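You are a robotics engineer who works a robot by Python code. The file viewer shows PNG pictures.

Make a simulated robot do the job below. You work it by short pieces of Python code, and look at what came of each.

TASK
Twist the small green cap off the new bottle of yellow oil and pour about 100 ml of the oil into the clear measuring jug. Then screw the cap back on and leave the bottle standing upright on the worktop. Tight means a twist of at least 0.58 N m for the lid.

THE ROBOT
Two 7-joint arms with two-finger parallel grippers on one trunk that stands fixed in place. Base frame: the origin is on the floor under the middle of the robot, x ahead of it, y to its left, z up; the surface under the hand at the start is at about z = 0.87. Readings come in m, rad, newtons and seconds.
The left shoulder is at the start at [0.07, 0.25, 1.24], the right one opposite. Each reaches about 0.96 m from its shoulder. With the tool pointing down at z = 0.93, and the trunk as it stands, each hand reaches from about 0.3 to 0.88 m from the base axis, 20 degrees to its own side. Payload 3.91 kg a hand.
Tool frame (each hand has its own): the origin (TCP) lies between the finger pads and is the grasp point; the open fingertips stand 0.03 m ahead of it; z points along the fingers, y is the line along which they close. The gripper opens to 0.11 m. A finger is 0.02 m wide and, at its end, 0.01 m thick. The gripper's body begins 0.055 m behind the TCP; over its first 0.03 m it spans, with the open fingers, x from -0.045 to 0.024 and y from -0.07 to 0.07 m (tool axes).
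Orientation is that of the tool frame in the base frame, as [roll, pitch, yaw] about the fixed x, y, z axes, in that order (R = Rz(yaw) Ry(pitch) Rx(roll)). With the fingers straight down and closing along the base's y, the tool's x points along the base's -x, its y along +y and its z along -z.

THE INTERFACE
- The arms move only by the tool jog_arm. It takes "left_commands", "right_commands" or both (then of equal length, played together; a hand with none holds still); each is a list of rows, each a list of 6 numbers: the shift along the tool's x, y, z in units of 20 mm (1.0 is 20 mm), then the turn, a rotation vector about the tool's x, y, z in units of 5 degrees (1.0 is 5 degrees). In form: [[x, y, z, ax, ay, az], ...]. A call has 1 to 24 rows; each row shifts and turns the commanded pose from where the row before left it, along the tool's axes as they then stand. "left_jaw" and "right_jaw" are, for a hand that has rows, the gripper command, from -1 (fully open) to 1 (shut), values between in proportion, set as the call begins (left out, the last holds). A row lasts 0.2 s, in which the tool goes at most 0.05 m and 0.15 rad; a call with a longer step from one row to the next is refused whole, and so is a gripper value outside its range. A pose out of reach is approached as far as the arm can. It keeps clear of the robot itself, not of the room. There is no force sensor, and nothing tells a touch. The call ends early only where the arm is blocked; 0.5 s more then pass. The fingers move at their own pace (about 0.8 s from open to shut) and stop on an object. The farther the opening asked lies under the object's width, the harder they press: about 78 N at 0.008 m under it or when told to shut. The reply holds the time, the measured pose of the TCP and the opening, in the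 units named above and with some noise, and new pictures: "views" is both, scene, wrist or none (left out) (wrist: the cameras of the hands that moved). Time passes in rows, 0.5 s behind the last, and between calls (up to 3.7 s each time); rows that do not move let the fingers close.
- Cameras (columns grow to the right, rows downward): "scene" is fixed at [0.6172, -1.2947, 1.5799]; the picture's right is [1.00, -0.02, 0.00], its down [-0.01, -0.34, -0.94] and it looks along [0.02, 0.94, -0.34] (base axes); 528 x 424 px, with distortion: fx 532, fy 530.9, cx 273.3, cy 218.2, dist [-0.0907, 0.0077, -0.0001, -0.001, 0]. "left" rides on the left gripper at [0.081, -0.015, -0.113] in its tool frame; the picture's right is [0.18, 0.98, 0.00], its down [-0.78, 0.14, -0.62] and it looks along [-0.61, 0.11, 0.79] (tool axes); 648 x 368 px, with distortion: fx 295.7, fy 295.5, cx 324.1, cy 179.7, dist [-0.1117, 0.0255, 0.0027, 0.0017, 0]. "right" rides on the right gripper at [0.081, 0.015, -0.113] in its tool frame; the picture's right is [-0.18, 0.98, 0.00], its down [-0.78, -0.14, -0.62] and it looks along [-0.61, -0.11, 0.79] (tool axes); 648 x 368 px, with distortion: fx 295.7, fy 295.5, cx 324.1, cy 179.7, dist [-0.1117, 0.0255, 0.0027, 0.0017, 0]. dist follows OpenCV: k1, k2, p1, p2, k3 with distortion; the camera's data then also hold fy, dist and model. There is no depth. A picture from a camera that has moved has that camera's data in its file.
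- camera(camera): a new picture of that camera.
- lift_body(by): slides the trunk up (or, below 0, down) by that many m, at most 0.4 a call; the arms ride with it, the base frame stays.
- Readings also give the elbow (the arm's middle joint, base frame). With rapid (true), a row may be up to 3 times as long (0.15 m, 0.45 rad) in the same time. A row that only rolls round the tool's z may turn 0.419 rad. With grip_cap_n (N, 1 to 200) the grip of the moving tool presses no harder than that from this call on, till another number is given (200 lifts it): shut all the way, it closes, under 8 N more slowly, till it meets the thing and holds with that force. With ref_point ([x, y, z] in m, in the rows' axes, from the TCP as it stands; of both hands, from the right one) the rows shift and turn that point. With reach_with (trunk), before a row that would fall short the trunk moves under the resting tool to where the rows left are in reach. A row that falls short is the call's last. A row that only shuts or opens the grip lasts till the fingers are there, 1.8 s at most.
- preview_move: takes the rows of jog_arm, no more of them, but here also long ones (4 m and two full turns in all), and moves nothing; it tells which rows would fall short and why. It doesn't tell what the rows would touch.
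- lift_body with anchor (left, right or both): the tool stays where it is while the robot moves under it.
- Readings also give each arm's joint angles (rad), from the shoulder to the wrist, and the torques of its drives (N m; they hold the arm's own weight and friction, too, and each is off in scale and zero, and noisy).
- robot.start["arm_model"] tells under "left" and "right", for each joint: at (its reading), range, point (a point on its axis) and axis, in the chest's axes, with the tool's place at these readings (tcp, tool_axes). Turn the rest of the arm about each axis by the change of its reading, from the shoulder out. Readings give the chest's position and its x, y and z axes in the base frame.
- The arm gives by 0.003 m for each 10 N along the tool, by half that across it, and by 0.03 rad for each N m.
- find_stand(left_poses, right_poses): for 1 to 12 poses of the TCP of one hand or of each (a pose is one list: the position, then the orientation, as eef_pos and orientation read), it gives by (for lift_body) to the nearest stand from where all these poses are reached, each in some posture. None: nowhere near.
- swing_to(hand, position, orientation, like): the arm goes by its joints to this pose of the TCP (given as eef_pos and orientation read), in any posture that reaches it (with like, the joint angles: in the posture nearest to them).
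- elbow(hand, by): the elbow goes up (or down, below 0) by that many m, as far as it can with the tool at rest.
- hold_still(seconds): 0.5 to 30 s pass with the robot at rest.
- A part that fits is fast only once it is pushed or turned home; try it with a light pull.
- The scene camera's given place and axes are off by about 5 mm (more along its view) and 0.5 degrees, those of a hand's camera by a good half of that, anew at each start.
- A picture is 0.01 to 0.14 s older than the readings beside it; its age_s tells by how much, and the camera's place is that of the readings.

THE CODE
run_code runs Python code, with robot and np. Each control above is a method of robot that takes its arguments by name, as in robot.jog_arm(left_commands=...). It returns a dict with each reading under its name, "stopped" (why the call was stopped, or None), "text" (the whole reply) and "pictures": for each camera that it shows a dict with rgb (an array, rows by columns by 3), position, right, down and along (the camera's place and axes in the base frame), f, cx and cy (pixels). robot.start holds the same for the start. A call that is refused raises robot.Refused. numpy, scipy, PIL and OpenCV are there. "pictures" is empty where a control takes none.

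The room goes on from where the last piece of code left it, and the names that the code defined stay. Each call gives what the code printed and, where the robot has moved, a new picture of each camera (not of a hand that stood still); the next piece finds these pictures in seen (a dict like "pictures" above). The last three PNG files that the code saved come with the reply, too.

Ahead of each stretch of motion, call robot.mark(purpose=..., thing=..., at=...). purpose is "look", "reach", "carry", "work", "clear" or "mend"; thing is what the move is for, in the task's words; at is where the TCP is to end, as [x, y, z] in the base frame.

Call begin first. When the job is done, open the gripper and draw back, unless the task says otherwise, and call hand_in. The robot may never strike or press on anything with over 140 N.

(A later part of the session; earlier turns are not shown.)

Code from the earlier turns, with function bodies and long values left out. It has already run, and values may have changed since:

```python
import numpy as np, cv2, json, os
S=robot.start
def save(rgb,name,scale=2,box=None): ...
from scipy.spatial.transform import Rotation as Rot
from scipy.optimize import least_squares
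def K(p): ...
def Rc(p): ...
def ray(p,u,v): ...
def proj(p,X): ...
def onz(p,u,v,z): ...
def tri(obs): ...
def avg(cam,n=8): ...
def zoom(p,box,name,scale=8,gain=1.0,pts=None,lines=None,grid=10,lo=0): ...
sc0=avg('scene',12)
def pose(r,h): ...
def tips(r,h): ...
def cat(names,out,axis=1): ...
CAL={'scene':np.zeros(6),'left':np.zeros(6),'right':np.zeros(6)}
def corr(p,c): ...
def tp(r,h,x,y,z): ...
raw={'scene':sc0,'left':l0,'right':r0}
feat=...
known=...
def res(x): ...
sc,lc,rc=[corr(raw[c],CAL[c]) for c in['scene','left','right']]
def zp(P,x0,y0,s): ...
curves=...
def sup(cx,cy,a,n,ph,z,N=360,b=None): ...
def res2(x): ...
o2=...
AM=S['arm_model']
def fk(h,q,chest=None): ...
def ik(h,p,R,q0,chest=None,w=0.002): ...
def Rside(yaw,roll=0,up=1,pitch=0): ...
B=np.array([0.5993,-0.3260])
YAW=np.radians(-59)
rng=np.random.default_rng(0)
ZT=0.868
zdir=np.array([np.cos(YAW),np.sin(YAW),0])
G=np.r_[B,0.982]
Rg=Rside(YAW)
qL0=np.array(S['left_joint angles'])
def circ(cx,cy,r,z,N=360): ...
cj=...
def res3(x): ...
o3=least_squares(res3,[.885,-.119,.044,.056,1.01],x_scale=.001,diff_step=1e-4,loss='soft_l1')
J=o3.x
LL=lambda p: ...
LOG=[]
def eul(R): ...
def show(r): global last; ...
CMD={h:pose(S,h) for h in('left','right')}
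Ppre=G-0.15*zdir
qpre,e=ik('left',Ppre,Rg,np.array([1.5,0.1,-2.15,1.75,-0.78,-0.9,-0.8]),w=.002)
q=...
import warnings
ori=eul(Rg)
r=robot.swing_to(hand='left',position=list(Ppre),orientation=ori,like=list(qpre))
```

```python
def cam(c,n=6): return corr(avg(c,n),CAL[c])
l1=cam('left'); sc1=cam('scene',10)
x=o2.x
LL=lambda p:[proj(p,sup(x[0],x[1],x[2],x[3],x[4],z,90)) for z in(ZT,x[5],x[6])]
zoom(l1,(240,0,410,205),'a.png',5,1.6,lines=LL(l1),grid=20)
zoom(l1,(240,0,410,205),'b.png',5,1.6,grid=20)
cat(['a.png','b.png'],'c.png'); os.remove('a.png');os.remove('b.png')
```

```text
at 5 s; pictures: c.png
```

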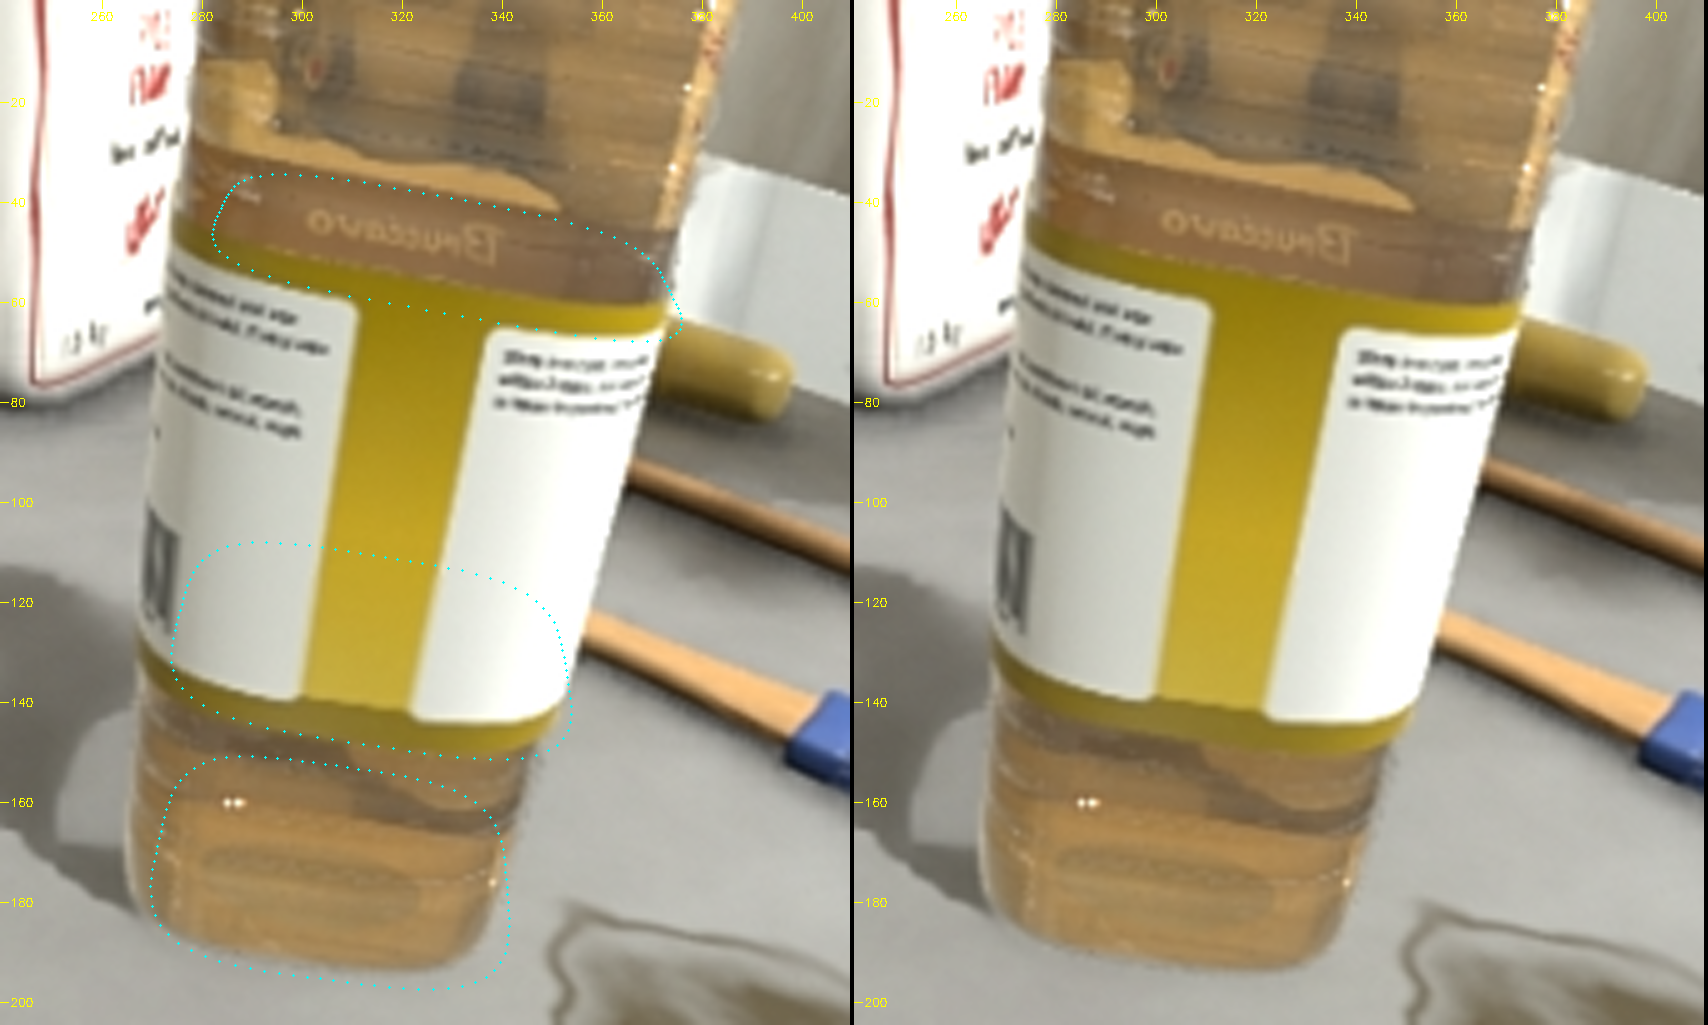

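```python
l1raw=avg('left',6); r_l1=last
raw['l1']=l1raw; camof={'scene':'scene','left':'left','right':'right','l1':'left'}
z5=lambda P:zp(np.array(P)-[854,0],240,0,5)
cv=[({id(sc):'scene',id(lc):'left',id(rc):'right'}[id(p)],k,P) for p,k,P in curves]
cv[5]=('left',2,cv[5][2][[0,1,2,3,4,5,10,11,12,13,14,15]])
cv+=[('l1',0,z5([(1040,228),(1100,250),(1200,268),(1300,284),(1400,298),(1480,305),(1520,300),(1060,145),(1150,160),(1300,188),(1420,212),(1500,232)])),
('l1',1,z5([(992,660),(1040,703),(1120,728),(1220,743),(1320,754),(1380,742),(1410,715)]))]
feat2=[list(f) for f in feat]
feat2+=[[('left',*zp((808,337),0,0,8)),('l1',*z5([(1342,328)])[0])],[('left',*zp((872,428),0,0,8)),('l1',*z5([(1212,303)])[0])],
[('left',*zp((985,272),0,0,8)),('l1',*z5([(1265,716)])[0])],[('left',*zp((1038,345),0,0,8)),('l1',*z5([(1155,700)])[0])]]
feat2[2]=feat2[2]+[('l1',*z5([(1422,903)])[0])]
X0=np.array([tri([(raw[c],u,v) for c,u,v in f])[0] for f in feat2])
def sdist(P,cx,cy,a,n,ph):
    d=P[:,:2]-[cx,cy]; u=d@[np.cos(ph),np.sin(ph)]; v=d@[-np.sin(ph),np.cos(ph)]
    return (np.abs(u)**n+np.abs(v)**n)**(1/n)-a
def cdist(uv,P):
    out=[]
    T=np.roll(uv,-1,0)-np.roll(uv,1,0); T/=np.linalg.norm(T,axis=1)[:,None]
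    for q in P:
        i=np.argmin(np.linalg.norm(uv-q,axis=1)); d=q-uv[i]; out.append(d[0]*T[i,1]-d[1]*T[i,0])
    return np.array(out)
def res(x):
    cal={c:x[6*i:6*i+6] for i,c in enumerate(['scene','left','right'])}
    C={c:corr(raw[c],cal[camof[c]]) for c in raw}
    dw,dz,zt=x[18:21]; b=x[21:30]; X=x[30:].reshape(-1,3); out=[]
    for f,P in zip(feat2,X):
        for c,u,v in f: out+=list((proj(C[c],P)[0]-[u,v])/0.7)
    for c,h,xx,s,u,v in known: out+=list((proj(C[c],tp(S,h,xx,s*(.055+dw),.03+dz))[0]-[u,v])/0.5)
    out+=list(x[:3]/[.004,.004,.007])+list(x[3:6]/.007)
    for i in(1,2): out+=list(x[6*i:6*i+3]/.002)+list(x[6*i+3:6*i+6]/.004)
    out+=[dw/.001,dz/.001,(X[2,2]-zt)/.0005,(X[3,2]-zt)/.0005,(X[1,2]-zt-.008)/.004,(X[5,2]-zt-.003)/.002,(zt-.87)/.005]
    out+=list((X[6,:2]-X[7,:2])/.0005)+list((X[0,:2]-b[:2])/.0003)+list(sdist(X[6:],*b[:5])/.0007)
    for c,k,P in cv: out+=list(cdist(proj(C[c],sup(b[0],b[1],b[2] if k<2 else b[8],b[3],b[4],b[5+k],500)),P)/.7)
    return np.array(out)
o=least_squares(res,np.r_[CAL['scene'],CAL['left'],CAL['right'],0,0,.868,o2.x,X0.ravel()],x_scale='jac',loss='soft_l1')
print(o.cost,o.x[:18].reshape(3,6),o.x[18:21]);print(o.x[21:30],np.degrees(o.x[25]));print(o.x[30:].reshape(-1,3));print(np.round(o.fun,1))
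```

```text
54.99522702888615 [[ 0.0053 -0.0047  0.0035  0.0006 -0.003   0.0042]
 [ 0.     -0.0003  0.0017  0.0046 -0.0026 -0.0011]
 [-0.0017 -0.0001 -0.0022  0.0066 -0.0062 -0.0027]] [ 0.0012 -0.0023  0.8681]
[ 0.6019 -0.3228  0.0404  3.4876  0.547   1.0028  0.9241  1.0505  0.0376] 31.33972833946497
[[ 0.6019 -0.323   1.145 ]
 [ 0.6785 -0.4612  0.8758]
 [ 0.5502 -0.347   0.8681]
 [ 0.4173  0.5239  0.868 ]
 [ 0.5262  0.3923  0.9231]
 [ 0.8893 -0.1159  0.871 ]
 [ 0.5804 -0.362   0.9315]
 [ 0.5804 -0.3619  0.9972]
 [ 0.5726 -0.2932  0.9982]
 [ 0.5891 -0.2832  0.9985]
 [ 0.5723 -0.2938  0.9304]
 [ 0.5884 -0.2839  0.9304]]
[ 0.9 -0.1  0.4  0.7  4.2 -0.5  0.  -0.1 -0.  -0.  -0.2 -0.3 -0.2  0.8 -0.2 -0.1  0.1  0.5  0.1 -0.5 -0.1 -0.1 -1.1  0.3 -0.   0.5 -0.5  0.3 -0.   0.6  0.3
 -0.3 -0.2 -0.6  0.  -0.1 -0.3  0.  -0.5  1.2  0.1  0.3 -0.4  0.9  0.1  0.2  0.3 -1.  -0.2 -0.2  0.7  0.   0.2 -0.1 -0.3 -0.8 -0.2  0.6  0.1 -1.7 -0.8  0.2
  0.2 -0.3 -0.6  0.  -0.3  0.  -1.  -0.9 -0.3 -0.3 -0.5  0.2  0.4  0.2  1.3 -1.2  0.5  0.1 -0.4  0.6  0.  -0.2  0.8  1.2 -0.6 -0.3 -0.9 -0.1 -1.1  1.6 -1.5
 -0.7  1.2 -2.3  0.  -0.1 -0.1 -0.  -0.4  0.1 -0.1 -0.2 -0.7 -0.1 -0.1  0.3  0.3 -0.2 -0.1 -1.6 -0.2 -0.1 -0.5 -0.4 -0.   0.3 -0.5 -0.3  0.1  0.4  0.1 -0.1
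 -0.2 -1.5 -0.   0.6  0.1  0.4 -1.9 -0.8 -1.2 -1.4  0.1 -0.1 -1.2 -0.3 -0.3  0.  -1.2 -0.9  0.7  1.2  2.3  2.1  1.   1.9 -0.5 -0.6 -0.3 -0.   0.9  0.9  1.1
  1.4 -0.8  0.7  1.9  0.4  1.  -1.3 -0.1 -0.1  0.   0.5  0.  -0.4  0.2 -0.3 -1.5 -0.4  0.2  0.3 -1.4 -0.5  0.8  1.4  2.3  2.4  0.8 -1.8  3.8  4.6  3.7 -1.8
 -0.5 -0.  -0.7 -0.6 -0.7  0.6 -0.3]
at 5 s; pictures: none, as the robot has not moved
```

```python
def res(x):
    cal={c:x[6*i:6*i+6] for i,c in enumerate(['scene','left','right'])}
    C={c:corr(raw[c],cal[camof[c]]) for c in raw}
    dw,dz,zt=x[18:21]; b=x[21:31]; X=x[31:].reshape(-1,3); out=[]
    for f,P in zip(feat2,X):
        for c,u,v in f: out+=list((proj(C[c],P)[0]-[u,v])/0.7)
    for c,h,xx,s,u,v in known: out+=list((proj(C[c],tp(S,h,xx,s*(.055+dw),.03+dz))[0]-[u,v])/0.5)
    out+=list(x[:3]/[.004,.004,.007])+list(x[3:6]/.007)
    for i in(1,2): out+=list(x[6*i:6*i+3]/.002)+list(x[6*i+3:6*i+6]/.004)
    out+=[dw/.001,dz/.001,(X[2,2]-zt)/.0005,(X[3,2]-zt)/.0005,(X[1,2]-zt-.008)/.004,(X[5,2]-zt-.003)/.002,(zt-.87)/.005]
    out+=list((X[6,:2]-X[7,:2])/.0005)+list((X[0,:2]-b[:2])/.0003)
    for c,k,P in cv:
        a=b[2] if k<2 else b[8]
        out+=list(cdist(proj(C[c],sup(b[0],b[1],a,b[3],b[4],b[5+k],500,b=a*b[9])),P)/.7)
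    return np.array(out)
o4=least_squares(res,np.r_[o.x[:30],1,o.x[30:]],x_scale='jac',loss='soft_l1')
print(o4.cost,o4.x[:18].reshape(3,6),o4.x[18:21]);print(o4.x[21:31],np.degrees(o4.x[25]));print(o4.x[31:].reshape(-1,3));print(np.round(o4.fun,1))
b=o4.x[21:31]
cal={c:o4.x[6*i:6*i+6] for i,c in enumerate(['scene','left','right'])}
LL=lambda p:[proj(p,sup(b[0],b[1],b[2],b[3],b[4],z,90,b=b[2]*b[9])) for z in(ZT,b[5],b[6])]+[proj(p,sup(b[0],b[1],b[8],b[3],b[4],b[7],90,b=b[8]*b[9]))]
p=corr(l1raw,cal['left']);zoom(p,(240,0,410,205),'t1.png',5,1.6,lines=LL(p),grid=20)
p=corr(sc0,cal['scene']);zoom(p,(210,245,300,395),'t2.png',7,1.5,lines=LL(p));cat(['t1.png','t2.png'],'c.png');os.remove('t1.png');os.remove('t2.png')
```

```text
51.3605319913635 [[ 0.0052 -0.0052  0.0032  0.001  -0.003   0.0038]
 [ 0.0001 -0.0002  0.0017  0.0046 -0.0018 -0.0008]
 [-0.0014 -0.0001 -0.0021  0.0066 -0.0046 -0.0025]] [ 0.0011 -0.0025  0.868 ]
[ 0.6021 -0.3227  0.0406  3.553   0.5386  1.0023  0.9233  1.0508  0.0385  0.9592] 30.860940417379677
[[ 0.602  -0.323   1.1453]
 [ 0.6783 -0.4618  0.8763]
 [ 0.5503 -0.3473  0.868 ]
 [ 0.4175  0.5233  0.868 ]
 [ 0.5263  0.3917  0.9233]
 [ 0.8892 -0.1163  0.8711]
 [ 0.5804 -0.3623  0.9318]
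 [ 0.5803 -0.3623  0.9975]
 [ 0.5722 -0.2925  0.9985]
 [ 0.5888 -0.2826  0.9987]
 [ 0.5736 -0.2962  0.9286]
 [ 0.5897 -0.2861  0.9287]]
[ 1.1 -0.1  0.7  0.8  4.9 -0.3  0.1 -0.  -0.  -0.1  0.1 -0.1  0.1  0.8 -0.  -0.1  0.3  0.3  0.2 -0.4 -0.1 -0.1 -1.   0.3 -0.   0.5 -0.4  0.3  0.   0.5  0.4
 -0.3  0.  -0.6  0.1 -0.  -0.2  0.1  0.3  0.8  0.4  0.1  0.3  0.6  0.3  0.  -0.2 -0.6 -0.3 -0.1  0.2  0.4  0.2  0.  -0.2 -0.9 -0.1  0.6  0.1 -1.7 -0.8  0.3
  0.1 -0.3 -0.6  0.1 -0.2 -0.  -0.9 -0.8 -0.1 -0.2 -0.5  0.1  0.5  0.2  1.3 -1.3  0.5  0.1 -0.4  0.5  0.1 -0.1  0.9  1.2 -0.5 -0.2 -0.7 -0.  -1.   1.7 -1.1
 -0.6  1.1 -2.5 -0.  -0.   0.1  0.  -0.4  0.1 -0.1 -0.4 -0.9 -1.4  0.1 -0.1 -0.6 -0.6 -0.2  0.2 -0.4  0.1  0.5  0.5  0.  -0.2 -0.  -1.2  0.   0.2 -0.3  0.1
 -1.2 -0.5 -1.3 -1.5  0.  -0.1 -1.3 -0.6 -0.6 -0.4 -1.5 -0.8  0.7  1.1  2.1  1.8  0.9  2.2 -0.  -0.5 -0.5 -0.4  0.5  0.9  0.6  0.7 -1.4  0.6  2.8  1.2  0.7
 -1.2 -0.   0.  -0.1  0.1 -0.4 -0.1  0.6  0.  -1.2 -0.2  0.1  0.  -0.8 -0.3  0.8  1.4  2.4  2.6  0.8 -2.2  2.8  3.6  2.8 -2.1  0.2 -0.1 -1.1 -0.9 -0.8  0.6
 -0.3]
at 5 s; pictures: c.png
```

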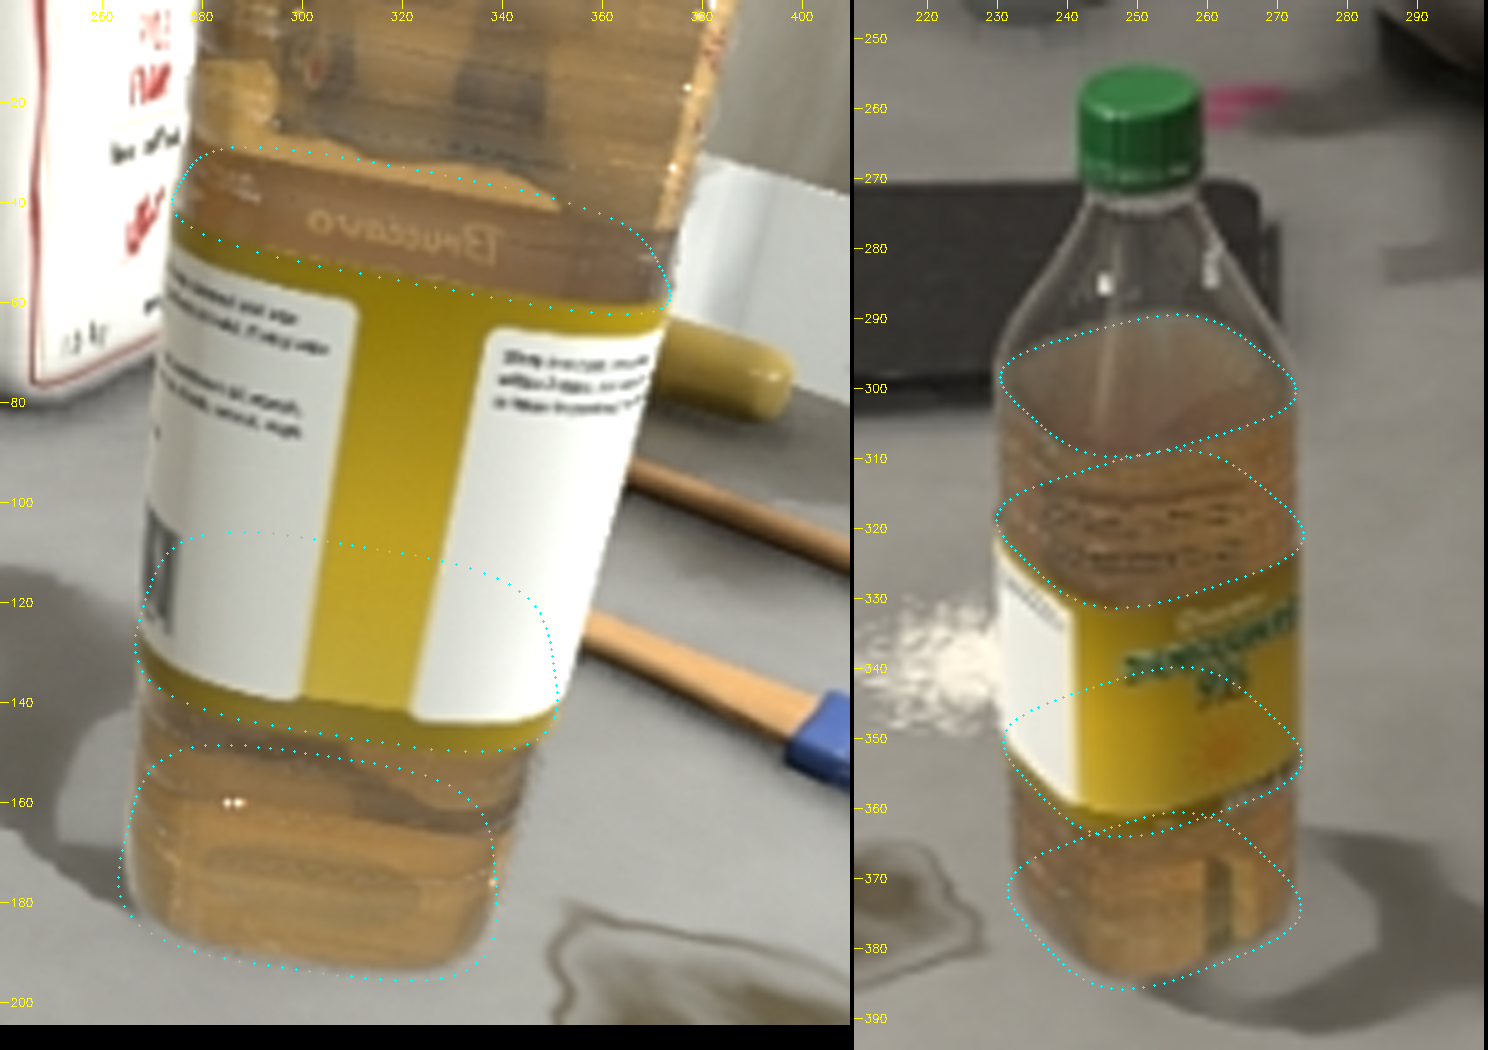

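```python
for c in CAL: CAL[c]=cal[c]
def rows_from(h,poses):
    p,R=CMD[h]; rows=[]
    for P,RR in poses:
        rows.append([float(v) for v in np.r_[R.T@(P-p)/.02,np.degrees(Rot.from_matrix(R.T@RR).as_rotvec())/5]]); p,R=P,RR
    return rows
def ease(n):
    t=np.arange(1,n+1)/n; return .5-.5*np.cos(np.pi*t)
def lin(a,b,n,e=True):
    w=Rot.from_matrix(a[1].T@b[1]).as_rotvec()
    return [(a[0]+(b[0]-a[0])*s,a[1]@Rot.from_rotvec(w*s).as_matrix()) for s in (ease(n) if e else np.arange(1,n+1)/n)]
def jog(left=None,right=None,quiet=False,**kw):
    global last
    if left is not None: kw['left_commands']=rows_from('left',left)
    if right is not None: kw['right_commands']=rows_from('right',right)
    r=robot.jog_arm(**kw)
    if left is not None: CMD['left']=(left[-1][0].copy(),left[-1][1].copy())
    if right is not None: CMD['right']=(right[-1][0].copy(),right[-1][1].copy())
    if quiet and not r['stopped']: last=r; LOG.append({k:v for k,v in r.items() if k!='pictures'})
    else: show(r)
    if r['stopped']: print(r['text']); raise RuntimeError('stopped: '+str(r['stopped']))
    return r
B=np.array([.6017,-.3232]); G=np.r_[B,.982]
path=lin(CMD['left'],(G,Rg),10)
pv=robot.preview_move(left_commands=rows_from('left',path)); print(pv['text'])
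robot.mark(purpose='reach',thing='bottle of oil',at=list(G))
r=jog(left=path)
l2=cam('left',4)
zoom(l2,(0,0,648,368),'a.png',2,1.5,grid=50)
```

```text
every row is in reach
t 7.3 stopped None
  left [ 0.6016 -0.3227  0.9824] w 0.1102  err(mm) [-0.1  0.5  0.4] rot(deg,tool) [-0.11 -0.15 -0.06] 
    q [1.372, -0.162, -2.04, 1.26, -0.822, -0.641, -0.703] tau [23.88, -3.65, 8.81, 1.44, -0.48, -0.99, 0.21] elb [0.4539, 0.1666, 1.1551]
  right [ 0.495  -0.4233  1.2788] w 0.1098  err(mm) [ 0.   0.3 -0.1] rot(deg,tool) [0. 0. 0.] 
    q [-0.267, 2.199, 0.463, 1.805, -0.956, 1.546, -2.684] tau [12.07, 14.21, 7.76, -5.07, 0.03, -0.02, 0.09] elb [0.1507, -0.5678, 1.4684]
at 7 s; pictures: scene, left, a.png
```

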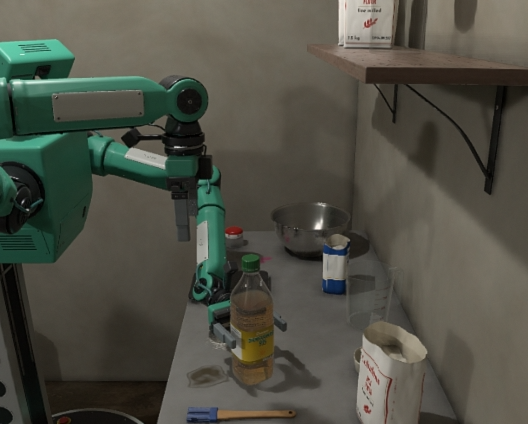

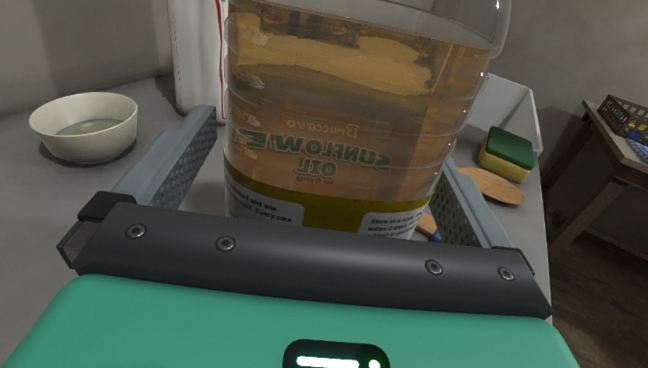

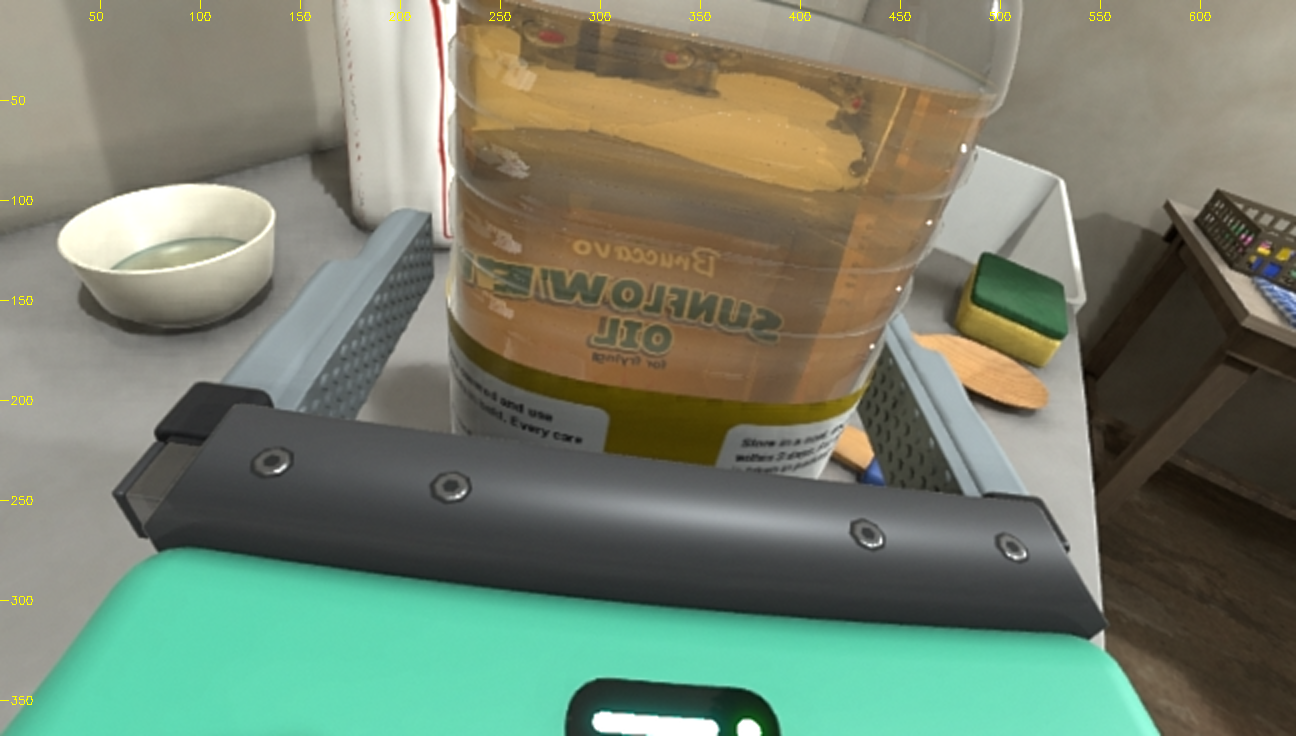

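```python
robot.mark(purpose='reach',thing='bottle of oil',at=list(G))
r=jog(left=[CMD['left']],left_jaw=1,grip_cap_n=35)
def Rdown(yaw): return Rot.from_euler('z',yaw).as_matrix()@np.diag([-1.,1,-1])
qR0=np.array(r['right_joint angles'])
Ph=np.r_[B,1.215]
q,e=ik('right',Ph,Rdown(0),qR0); print(q,e,fk('right',q)[2][3])
q2,e=ik('right',np.r_[B,1.158],Rdown(0),q); print(q2,e,fk('right',q2)[2][3])
l3=cam('left',6)
zoom(l3,(160,0,540,260),'a.png',3.5,1.5,grid=20)
```

```text
t 9.5 stopped None
  left [ 0.6011 -0.323   0.9821] w 0.0764  err(mm) [-0.6  0.2  0.1] rot(deg,tool) [-0.16 -0.27 -0.02] 
    q [1.372, -0.162, -2.04, 1.26, -0.815, -0.644, -0.714] tau [23.42, -0.73, 8.26, 0.91, -0.09, -1.08, 0.24] elb [0.4515, 0.1683, 1.1553]
  right [ 0.4951 -0.4235  1.2787] w 0.1098  err(mm) [ 0.1  0.1 -0.2] rot(deg,tool) [0. 0. 0.] 
    q [-0.269, 2.199, 0.463, 1.803, -0.956, 1.546, -2.684] tau [12.13, 14.99, 8.22, -5.02, 0.1, -0.03, 0.1] elb [0.1507, -0.5686, 1.4729]
[-0.6522  2.4814  0.5996  1.614  -0.8786  1.3151 -2.6327] 8.761177490705645e-06 [ 0.2787 -0.4858  1.4862]
[-0.72    2.4714  0.5704  1.6666 -0.9308  1.2048 -2.6015] 3.095341304575467e-06 [ 0.2934 -0.4893  1.4692]
at 10 s; pictures: scene, left, a.png
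```

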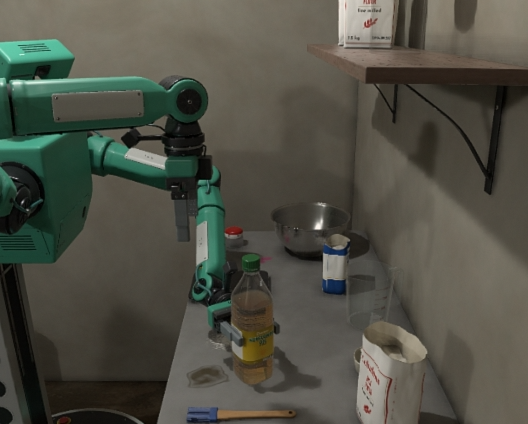

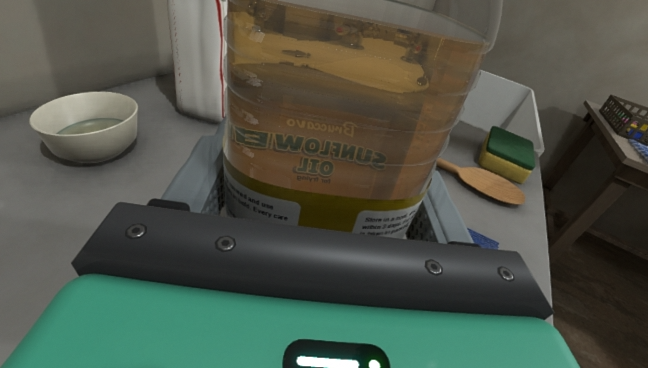

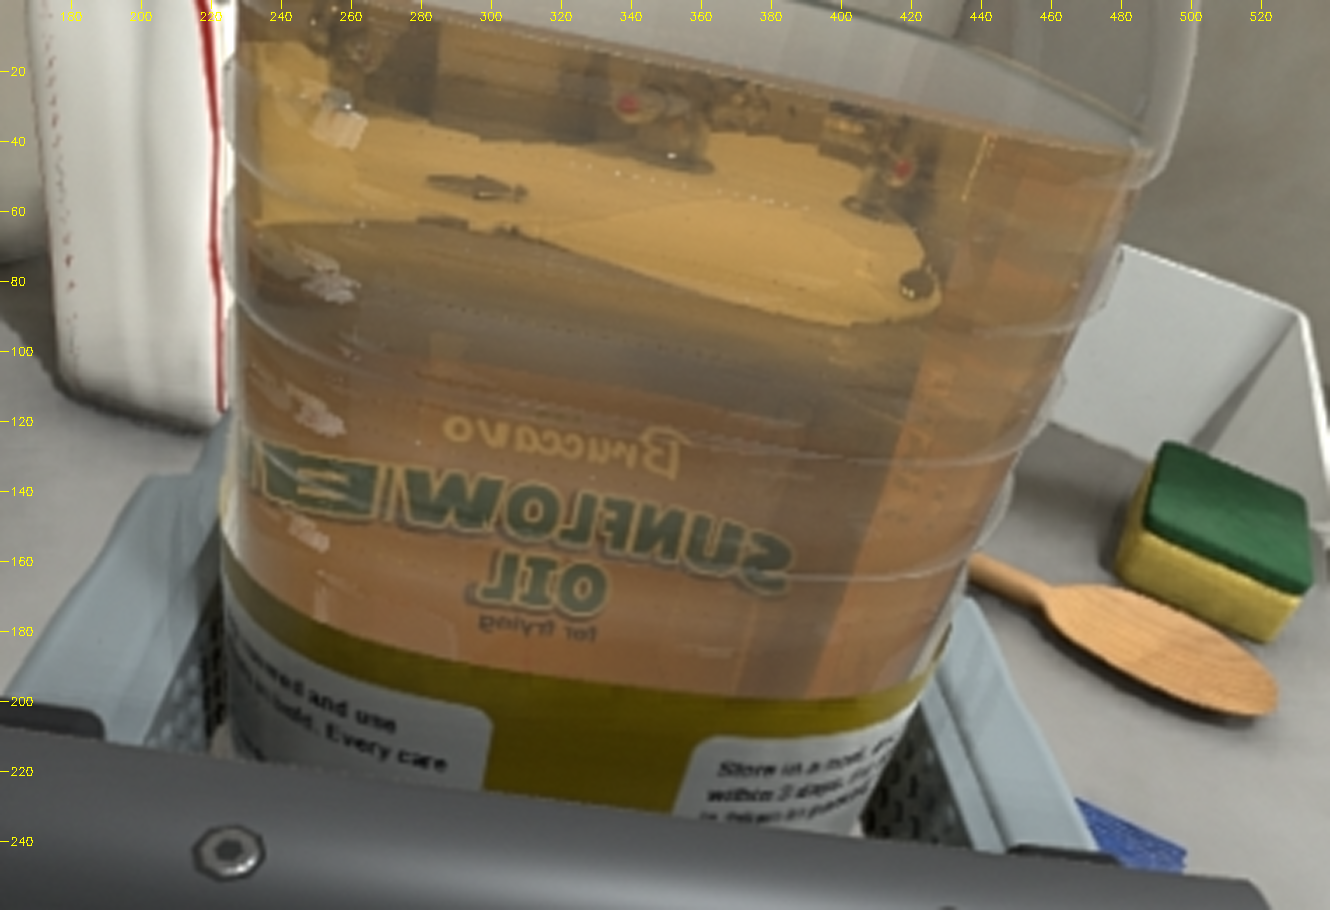

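```python
q,e=ik('right',Ph,Rdown(0),np.array([-0.1,2.0,0.7,1.6,-0.7,1.4,-2.5])); print(q,e,fk('right',q)[2][3])
yaw0=-(2.82-q[6]); q[6]=2.82
q,e=ik('right',Ph,Rdown(yaw0),q); print(q,e,np.degrees(yaw0)%360)
qR0=np.array(last['right_joint angles'])
for s in np.linspace(0,1,9):
    p,R,pts,_=fk('right',qR0+(q-qR0)*s); print(round(s,2),p,R[:,2])
robot.mark(purpose='reach',thing='green cap',at=list(np.r_[B,1.158]))
r=robot.swing_to(hand='right',position=list(Ph),orientation=eul(Rdown(yaw0)),like=list(q))
CMD['right']=(Ph.copy(),Rdown(yaw0)); show(r)
r1raw=avg('right',8); sc2raw=avg('scene',10); r_r1=last
r1=corr(r1raw,CAL['right']); sc2=corr(sc2raw,CAL['scene'])
zoom(r1,(260,50,400,190),'a.png',7,1.8,lines=[proj(r1,circ(B[0],B[1],.0175,z,60)) for z in(1.145,1.123)])
```

```text
[-0.6637  2.4685  0.6229  1.614  -0.8963  1.3282 -2.6217] 9.239407988357598e-06 [ 0.2796 -0.4896  1.4817]
[-0.6636  2.4684  0.6229  1.614  -0.8963  1.3283  2.82  ] 3.113894981028203e-09 48.21412000688184
0.0 [ 0.491  -0.4188  1.2816] [ 0.002   0.0006 -1.    ]
0.12 [ 0.5051 -0.4105  1.2771] [ 0.0024 -0.004  -1.    ]
0.25 [ 0.5194 -0.4012  1.2717] [ 0.0027 -0.0076 -1.    ]
0.38 [ 0.5337 -0.3907  1.2651] [ 0.003  -0.0101 -1.    ]
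0.5 [ 0.548  -0.3793  1.2574] [ 0.0031 -0.0113 -1.    ]
0.62 [ 0.562  -0.3668  1.2486] [ 0.003 -0.011 -1.   ]
0.75 [ 0.5758 -0.3533  1.2386] [ 0.0025 -0.0091 -1.    ]
0.88 [ 0.589  -0.3388  1.2274] [ 0.0015 -0.0055 -1.    ]
1.0 [ 0.6017 -0.3232  1.215 ] [-0. -0. -1.]
t 16.9 stopped None
  left [ 0.6013 -0.3226  0.9821] w 0.0763  err(mm) [-0.4  0.6  0.1] rot(deg,tool) [-0.04 -0.16  0.01] 
    q [1.374, -0.162, -2.04, 1.262, -0.812, -0.644, -0.716] tau [23.89, -2.61, 8.56, 1.61, -0.21, -0.73, 0.31] elb [0.4515, 0.1683, 1.1553]
  right [ 0.6014 -0.3232  1.2152] w 0.1098  err(mm) [-0.3  0.   0.2] rot(deg,tool) [-0.03  0.   -0.23] 
    q [-0.621, 2.498, 0.564, 1.632, -0.852, 1.293, 2.8] tau [19.25, 7.79, 7.06, -5.77, 0.04, -0.05, 0.07] elb [0.2751, -0.4827, 1.4954]
at 17 s; pictures: scene, right, left, a.png
```

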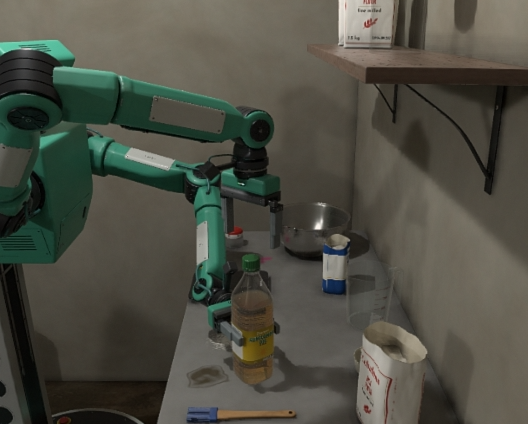

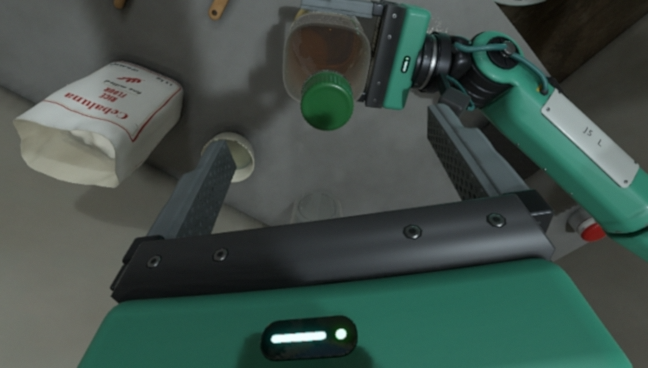

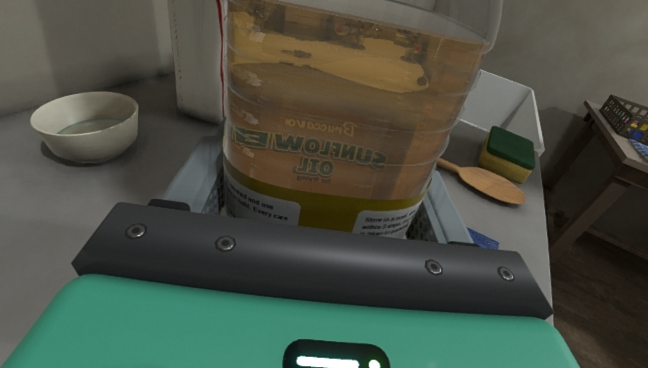

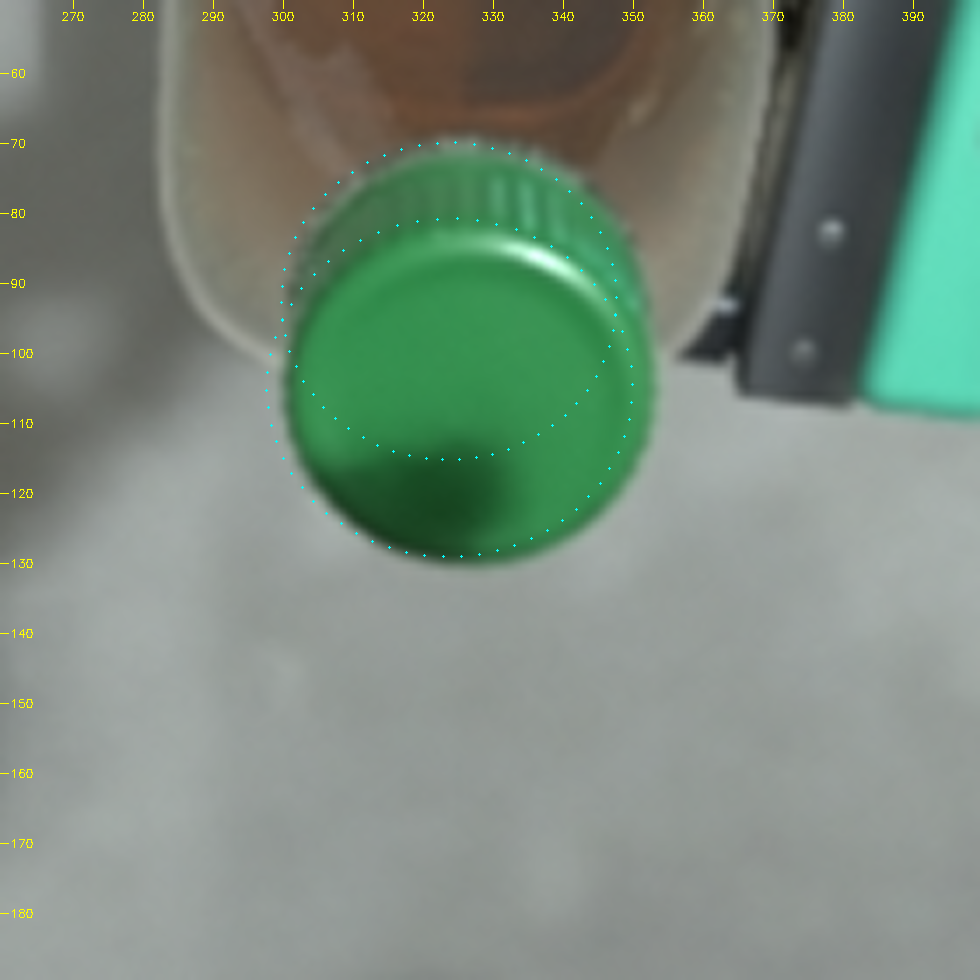

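```python
from scipy.spatial import ConvexHull
from scipy import ndimage as ndi
def green_contour(p,box,up=4,th=0.5):
    x0,y0,x1,y1=box; f=p['f32'][y0:y1,x0:x1].astype(np.float32)
    g=(f[...,1]-0.5*(f[...,0]+f[...,2]))/(f.sum(2)/3+12)
    g=cv2.resize(g,None,fx=up,fy=up,interpolation=cv2.INTER_CUBIC)
    t=th*np.percentile(g[g>0.2],40)
    m=(g>t).astype(np.uint8); cs,_=cv2.findContours(m,cv2.RETR_EXTERNAL,cv2.CHAIN_APPROX_NONE)
    c=max(cs,key=cv2.contourArea)[:,0]; return (c+.5)/up-.5+[x0,y0]
def hull_d(uv,P):
    H=ConvexHull(uv); return (P@H.equations[:,:2].T+H.equations[:,2]).max(1)
def capsil(p,x): # cx,cy,ztop,r,h
    return proj(p,np.r_[circ(x[0],x[1],x[3]-.001,x[2],90),circ(x[0],x[1],x[3],x[2]-.0012,90),circ(x[0],x[1],x[3],x[2]-x[4],90)])
cR=green_contour(r1,(290,60,360,140))[::6]; cS=green_contour(sc2,(235,245,270,280))[::3]
f=lambda x:np.r_[hull_d(capsil(r1,x),cR),hull_d(capsil(sc2,x),cS)]
oc=least_squares(f,[B[0],B[1],1.145,.0175,.022],x_scale=.001,loss='soft_l1',f_scale=.4); print(oc.x,np.std(oc.fun))
zoom(r1,(290,60,360,140),'t1.png',9,1.8,lines=[capsil(r1,oc.x)],pts=cR[::3]); zoom(sc2,(235,245,270,280),'t2.png',20,1.8,lines=[capsil(sc2,oc.x)],pts=cS[::3])
zoom(sc2,(210,185,295,280),'b.png',10,1.8,pts=proj(sc2,tips(last,'right')))
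cat(['t1.png','t2.png'],'a.png');os.remove('t1.png');os.remove('t2.png')
print(green_contour(sc,(235,245,270,280)).mean(0),cS.mean(0))
print(proj(r1,tips(last,'right'))[[0,1,4,5]])
```

```text
[ 0.6008 -0.3209  1.1465  0.0171  0.0237] 0.5856843245596027
[250.2362 263.1495] [249.9953 262.3212]
[[238.0367 164.6235]
 [225.9203 136.4367]
 [422.8788 136.1785]
 [423.4654 103.8252]]
at 17 s; pictures: b.png, a.png
```

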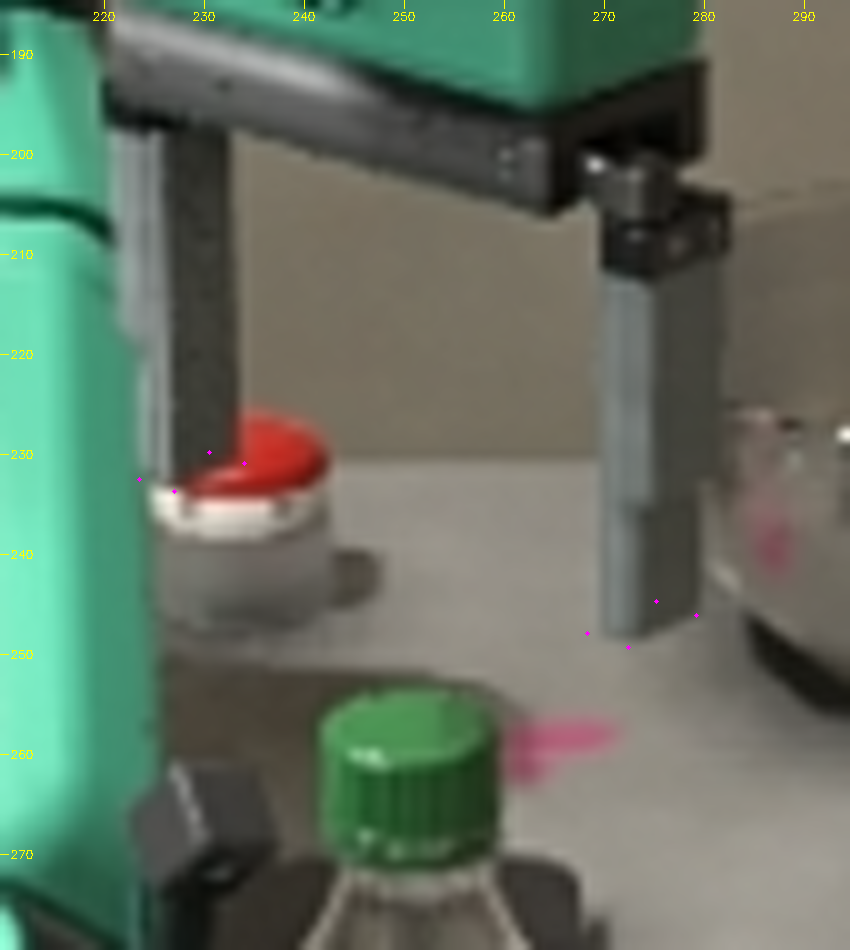

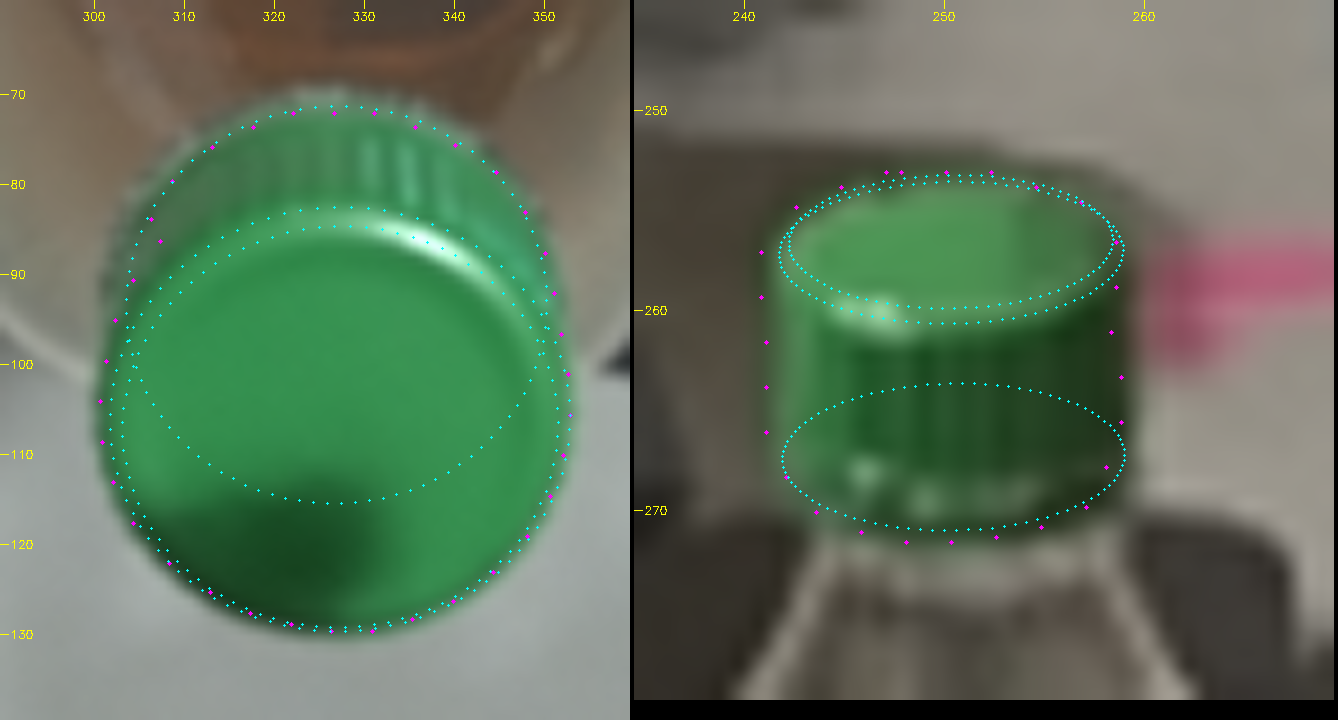

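```python
C0=np.array([.6010,-.3212]); ZC=1.156
robot.mark(purpose='reach',thing='green cap',at=list(np.r_[C0,ZC]))
r=jog(right=lin(CMD['right'],(np.r_[C0,ZC],Rdown(yaw0)),6),right_jaw=0.12)
r2raw=avg('right',8); sc3raw=avg('scene',10); r_r2=last
r2=corr(r2raw,CAL['right']); sc3=corr(sc3raw,CAL['scene'])
xc=[C0[0],C0[1],1.145,.0177,.024]
zoom(r2,(240,90,410,230),'a.png',6,1.8,lines=[capsil(r2,xc)],pts=proj(r2,tips(last,'right')))
zoom(sc3,(220,225,285,290),'b.png',12,1.8,pts=proj(sc3,tips(last,'right')))
```

```text
t 18.4 stopped None
  left [ 0.6013 -0.3225  0.9821] w 0.0763  err(mm) [-0.4  0.7  0.1] rot(deg,tool) [ 0.02 -0.22  0.  ] 
    q [1.375, -0.162, -2.04, 1.265, -0.808, -0.644, -0.719] tau [23.51, -2.86, 8.19, 0.9, -0.32, -0.79, 0.25] elb [0.4512, 0.1683, 1.1535]
  right [ 0.601  -0.3213  1.1567] w 0.0489  err(mm) [ 0.  -0.1  0.7] rot(deg,tool) [-0.09  0.11 -0.23] 
    q [-0.717, 2.459, 0.592, 1.688, -0.948, 1.215, 2.862] tau [19.11, 7.31, 7.12, -5.3, -0.01, -0.04, 0.03] elb [0.2888, -0.4946, 1.4661]
at 18 s; pictures: scene, right, a.png, b.png
```

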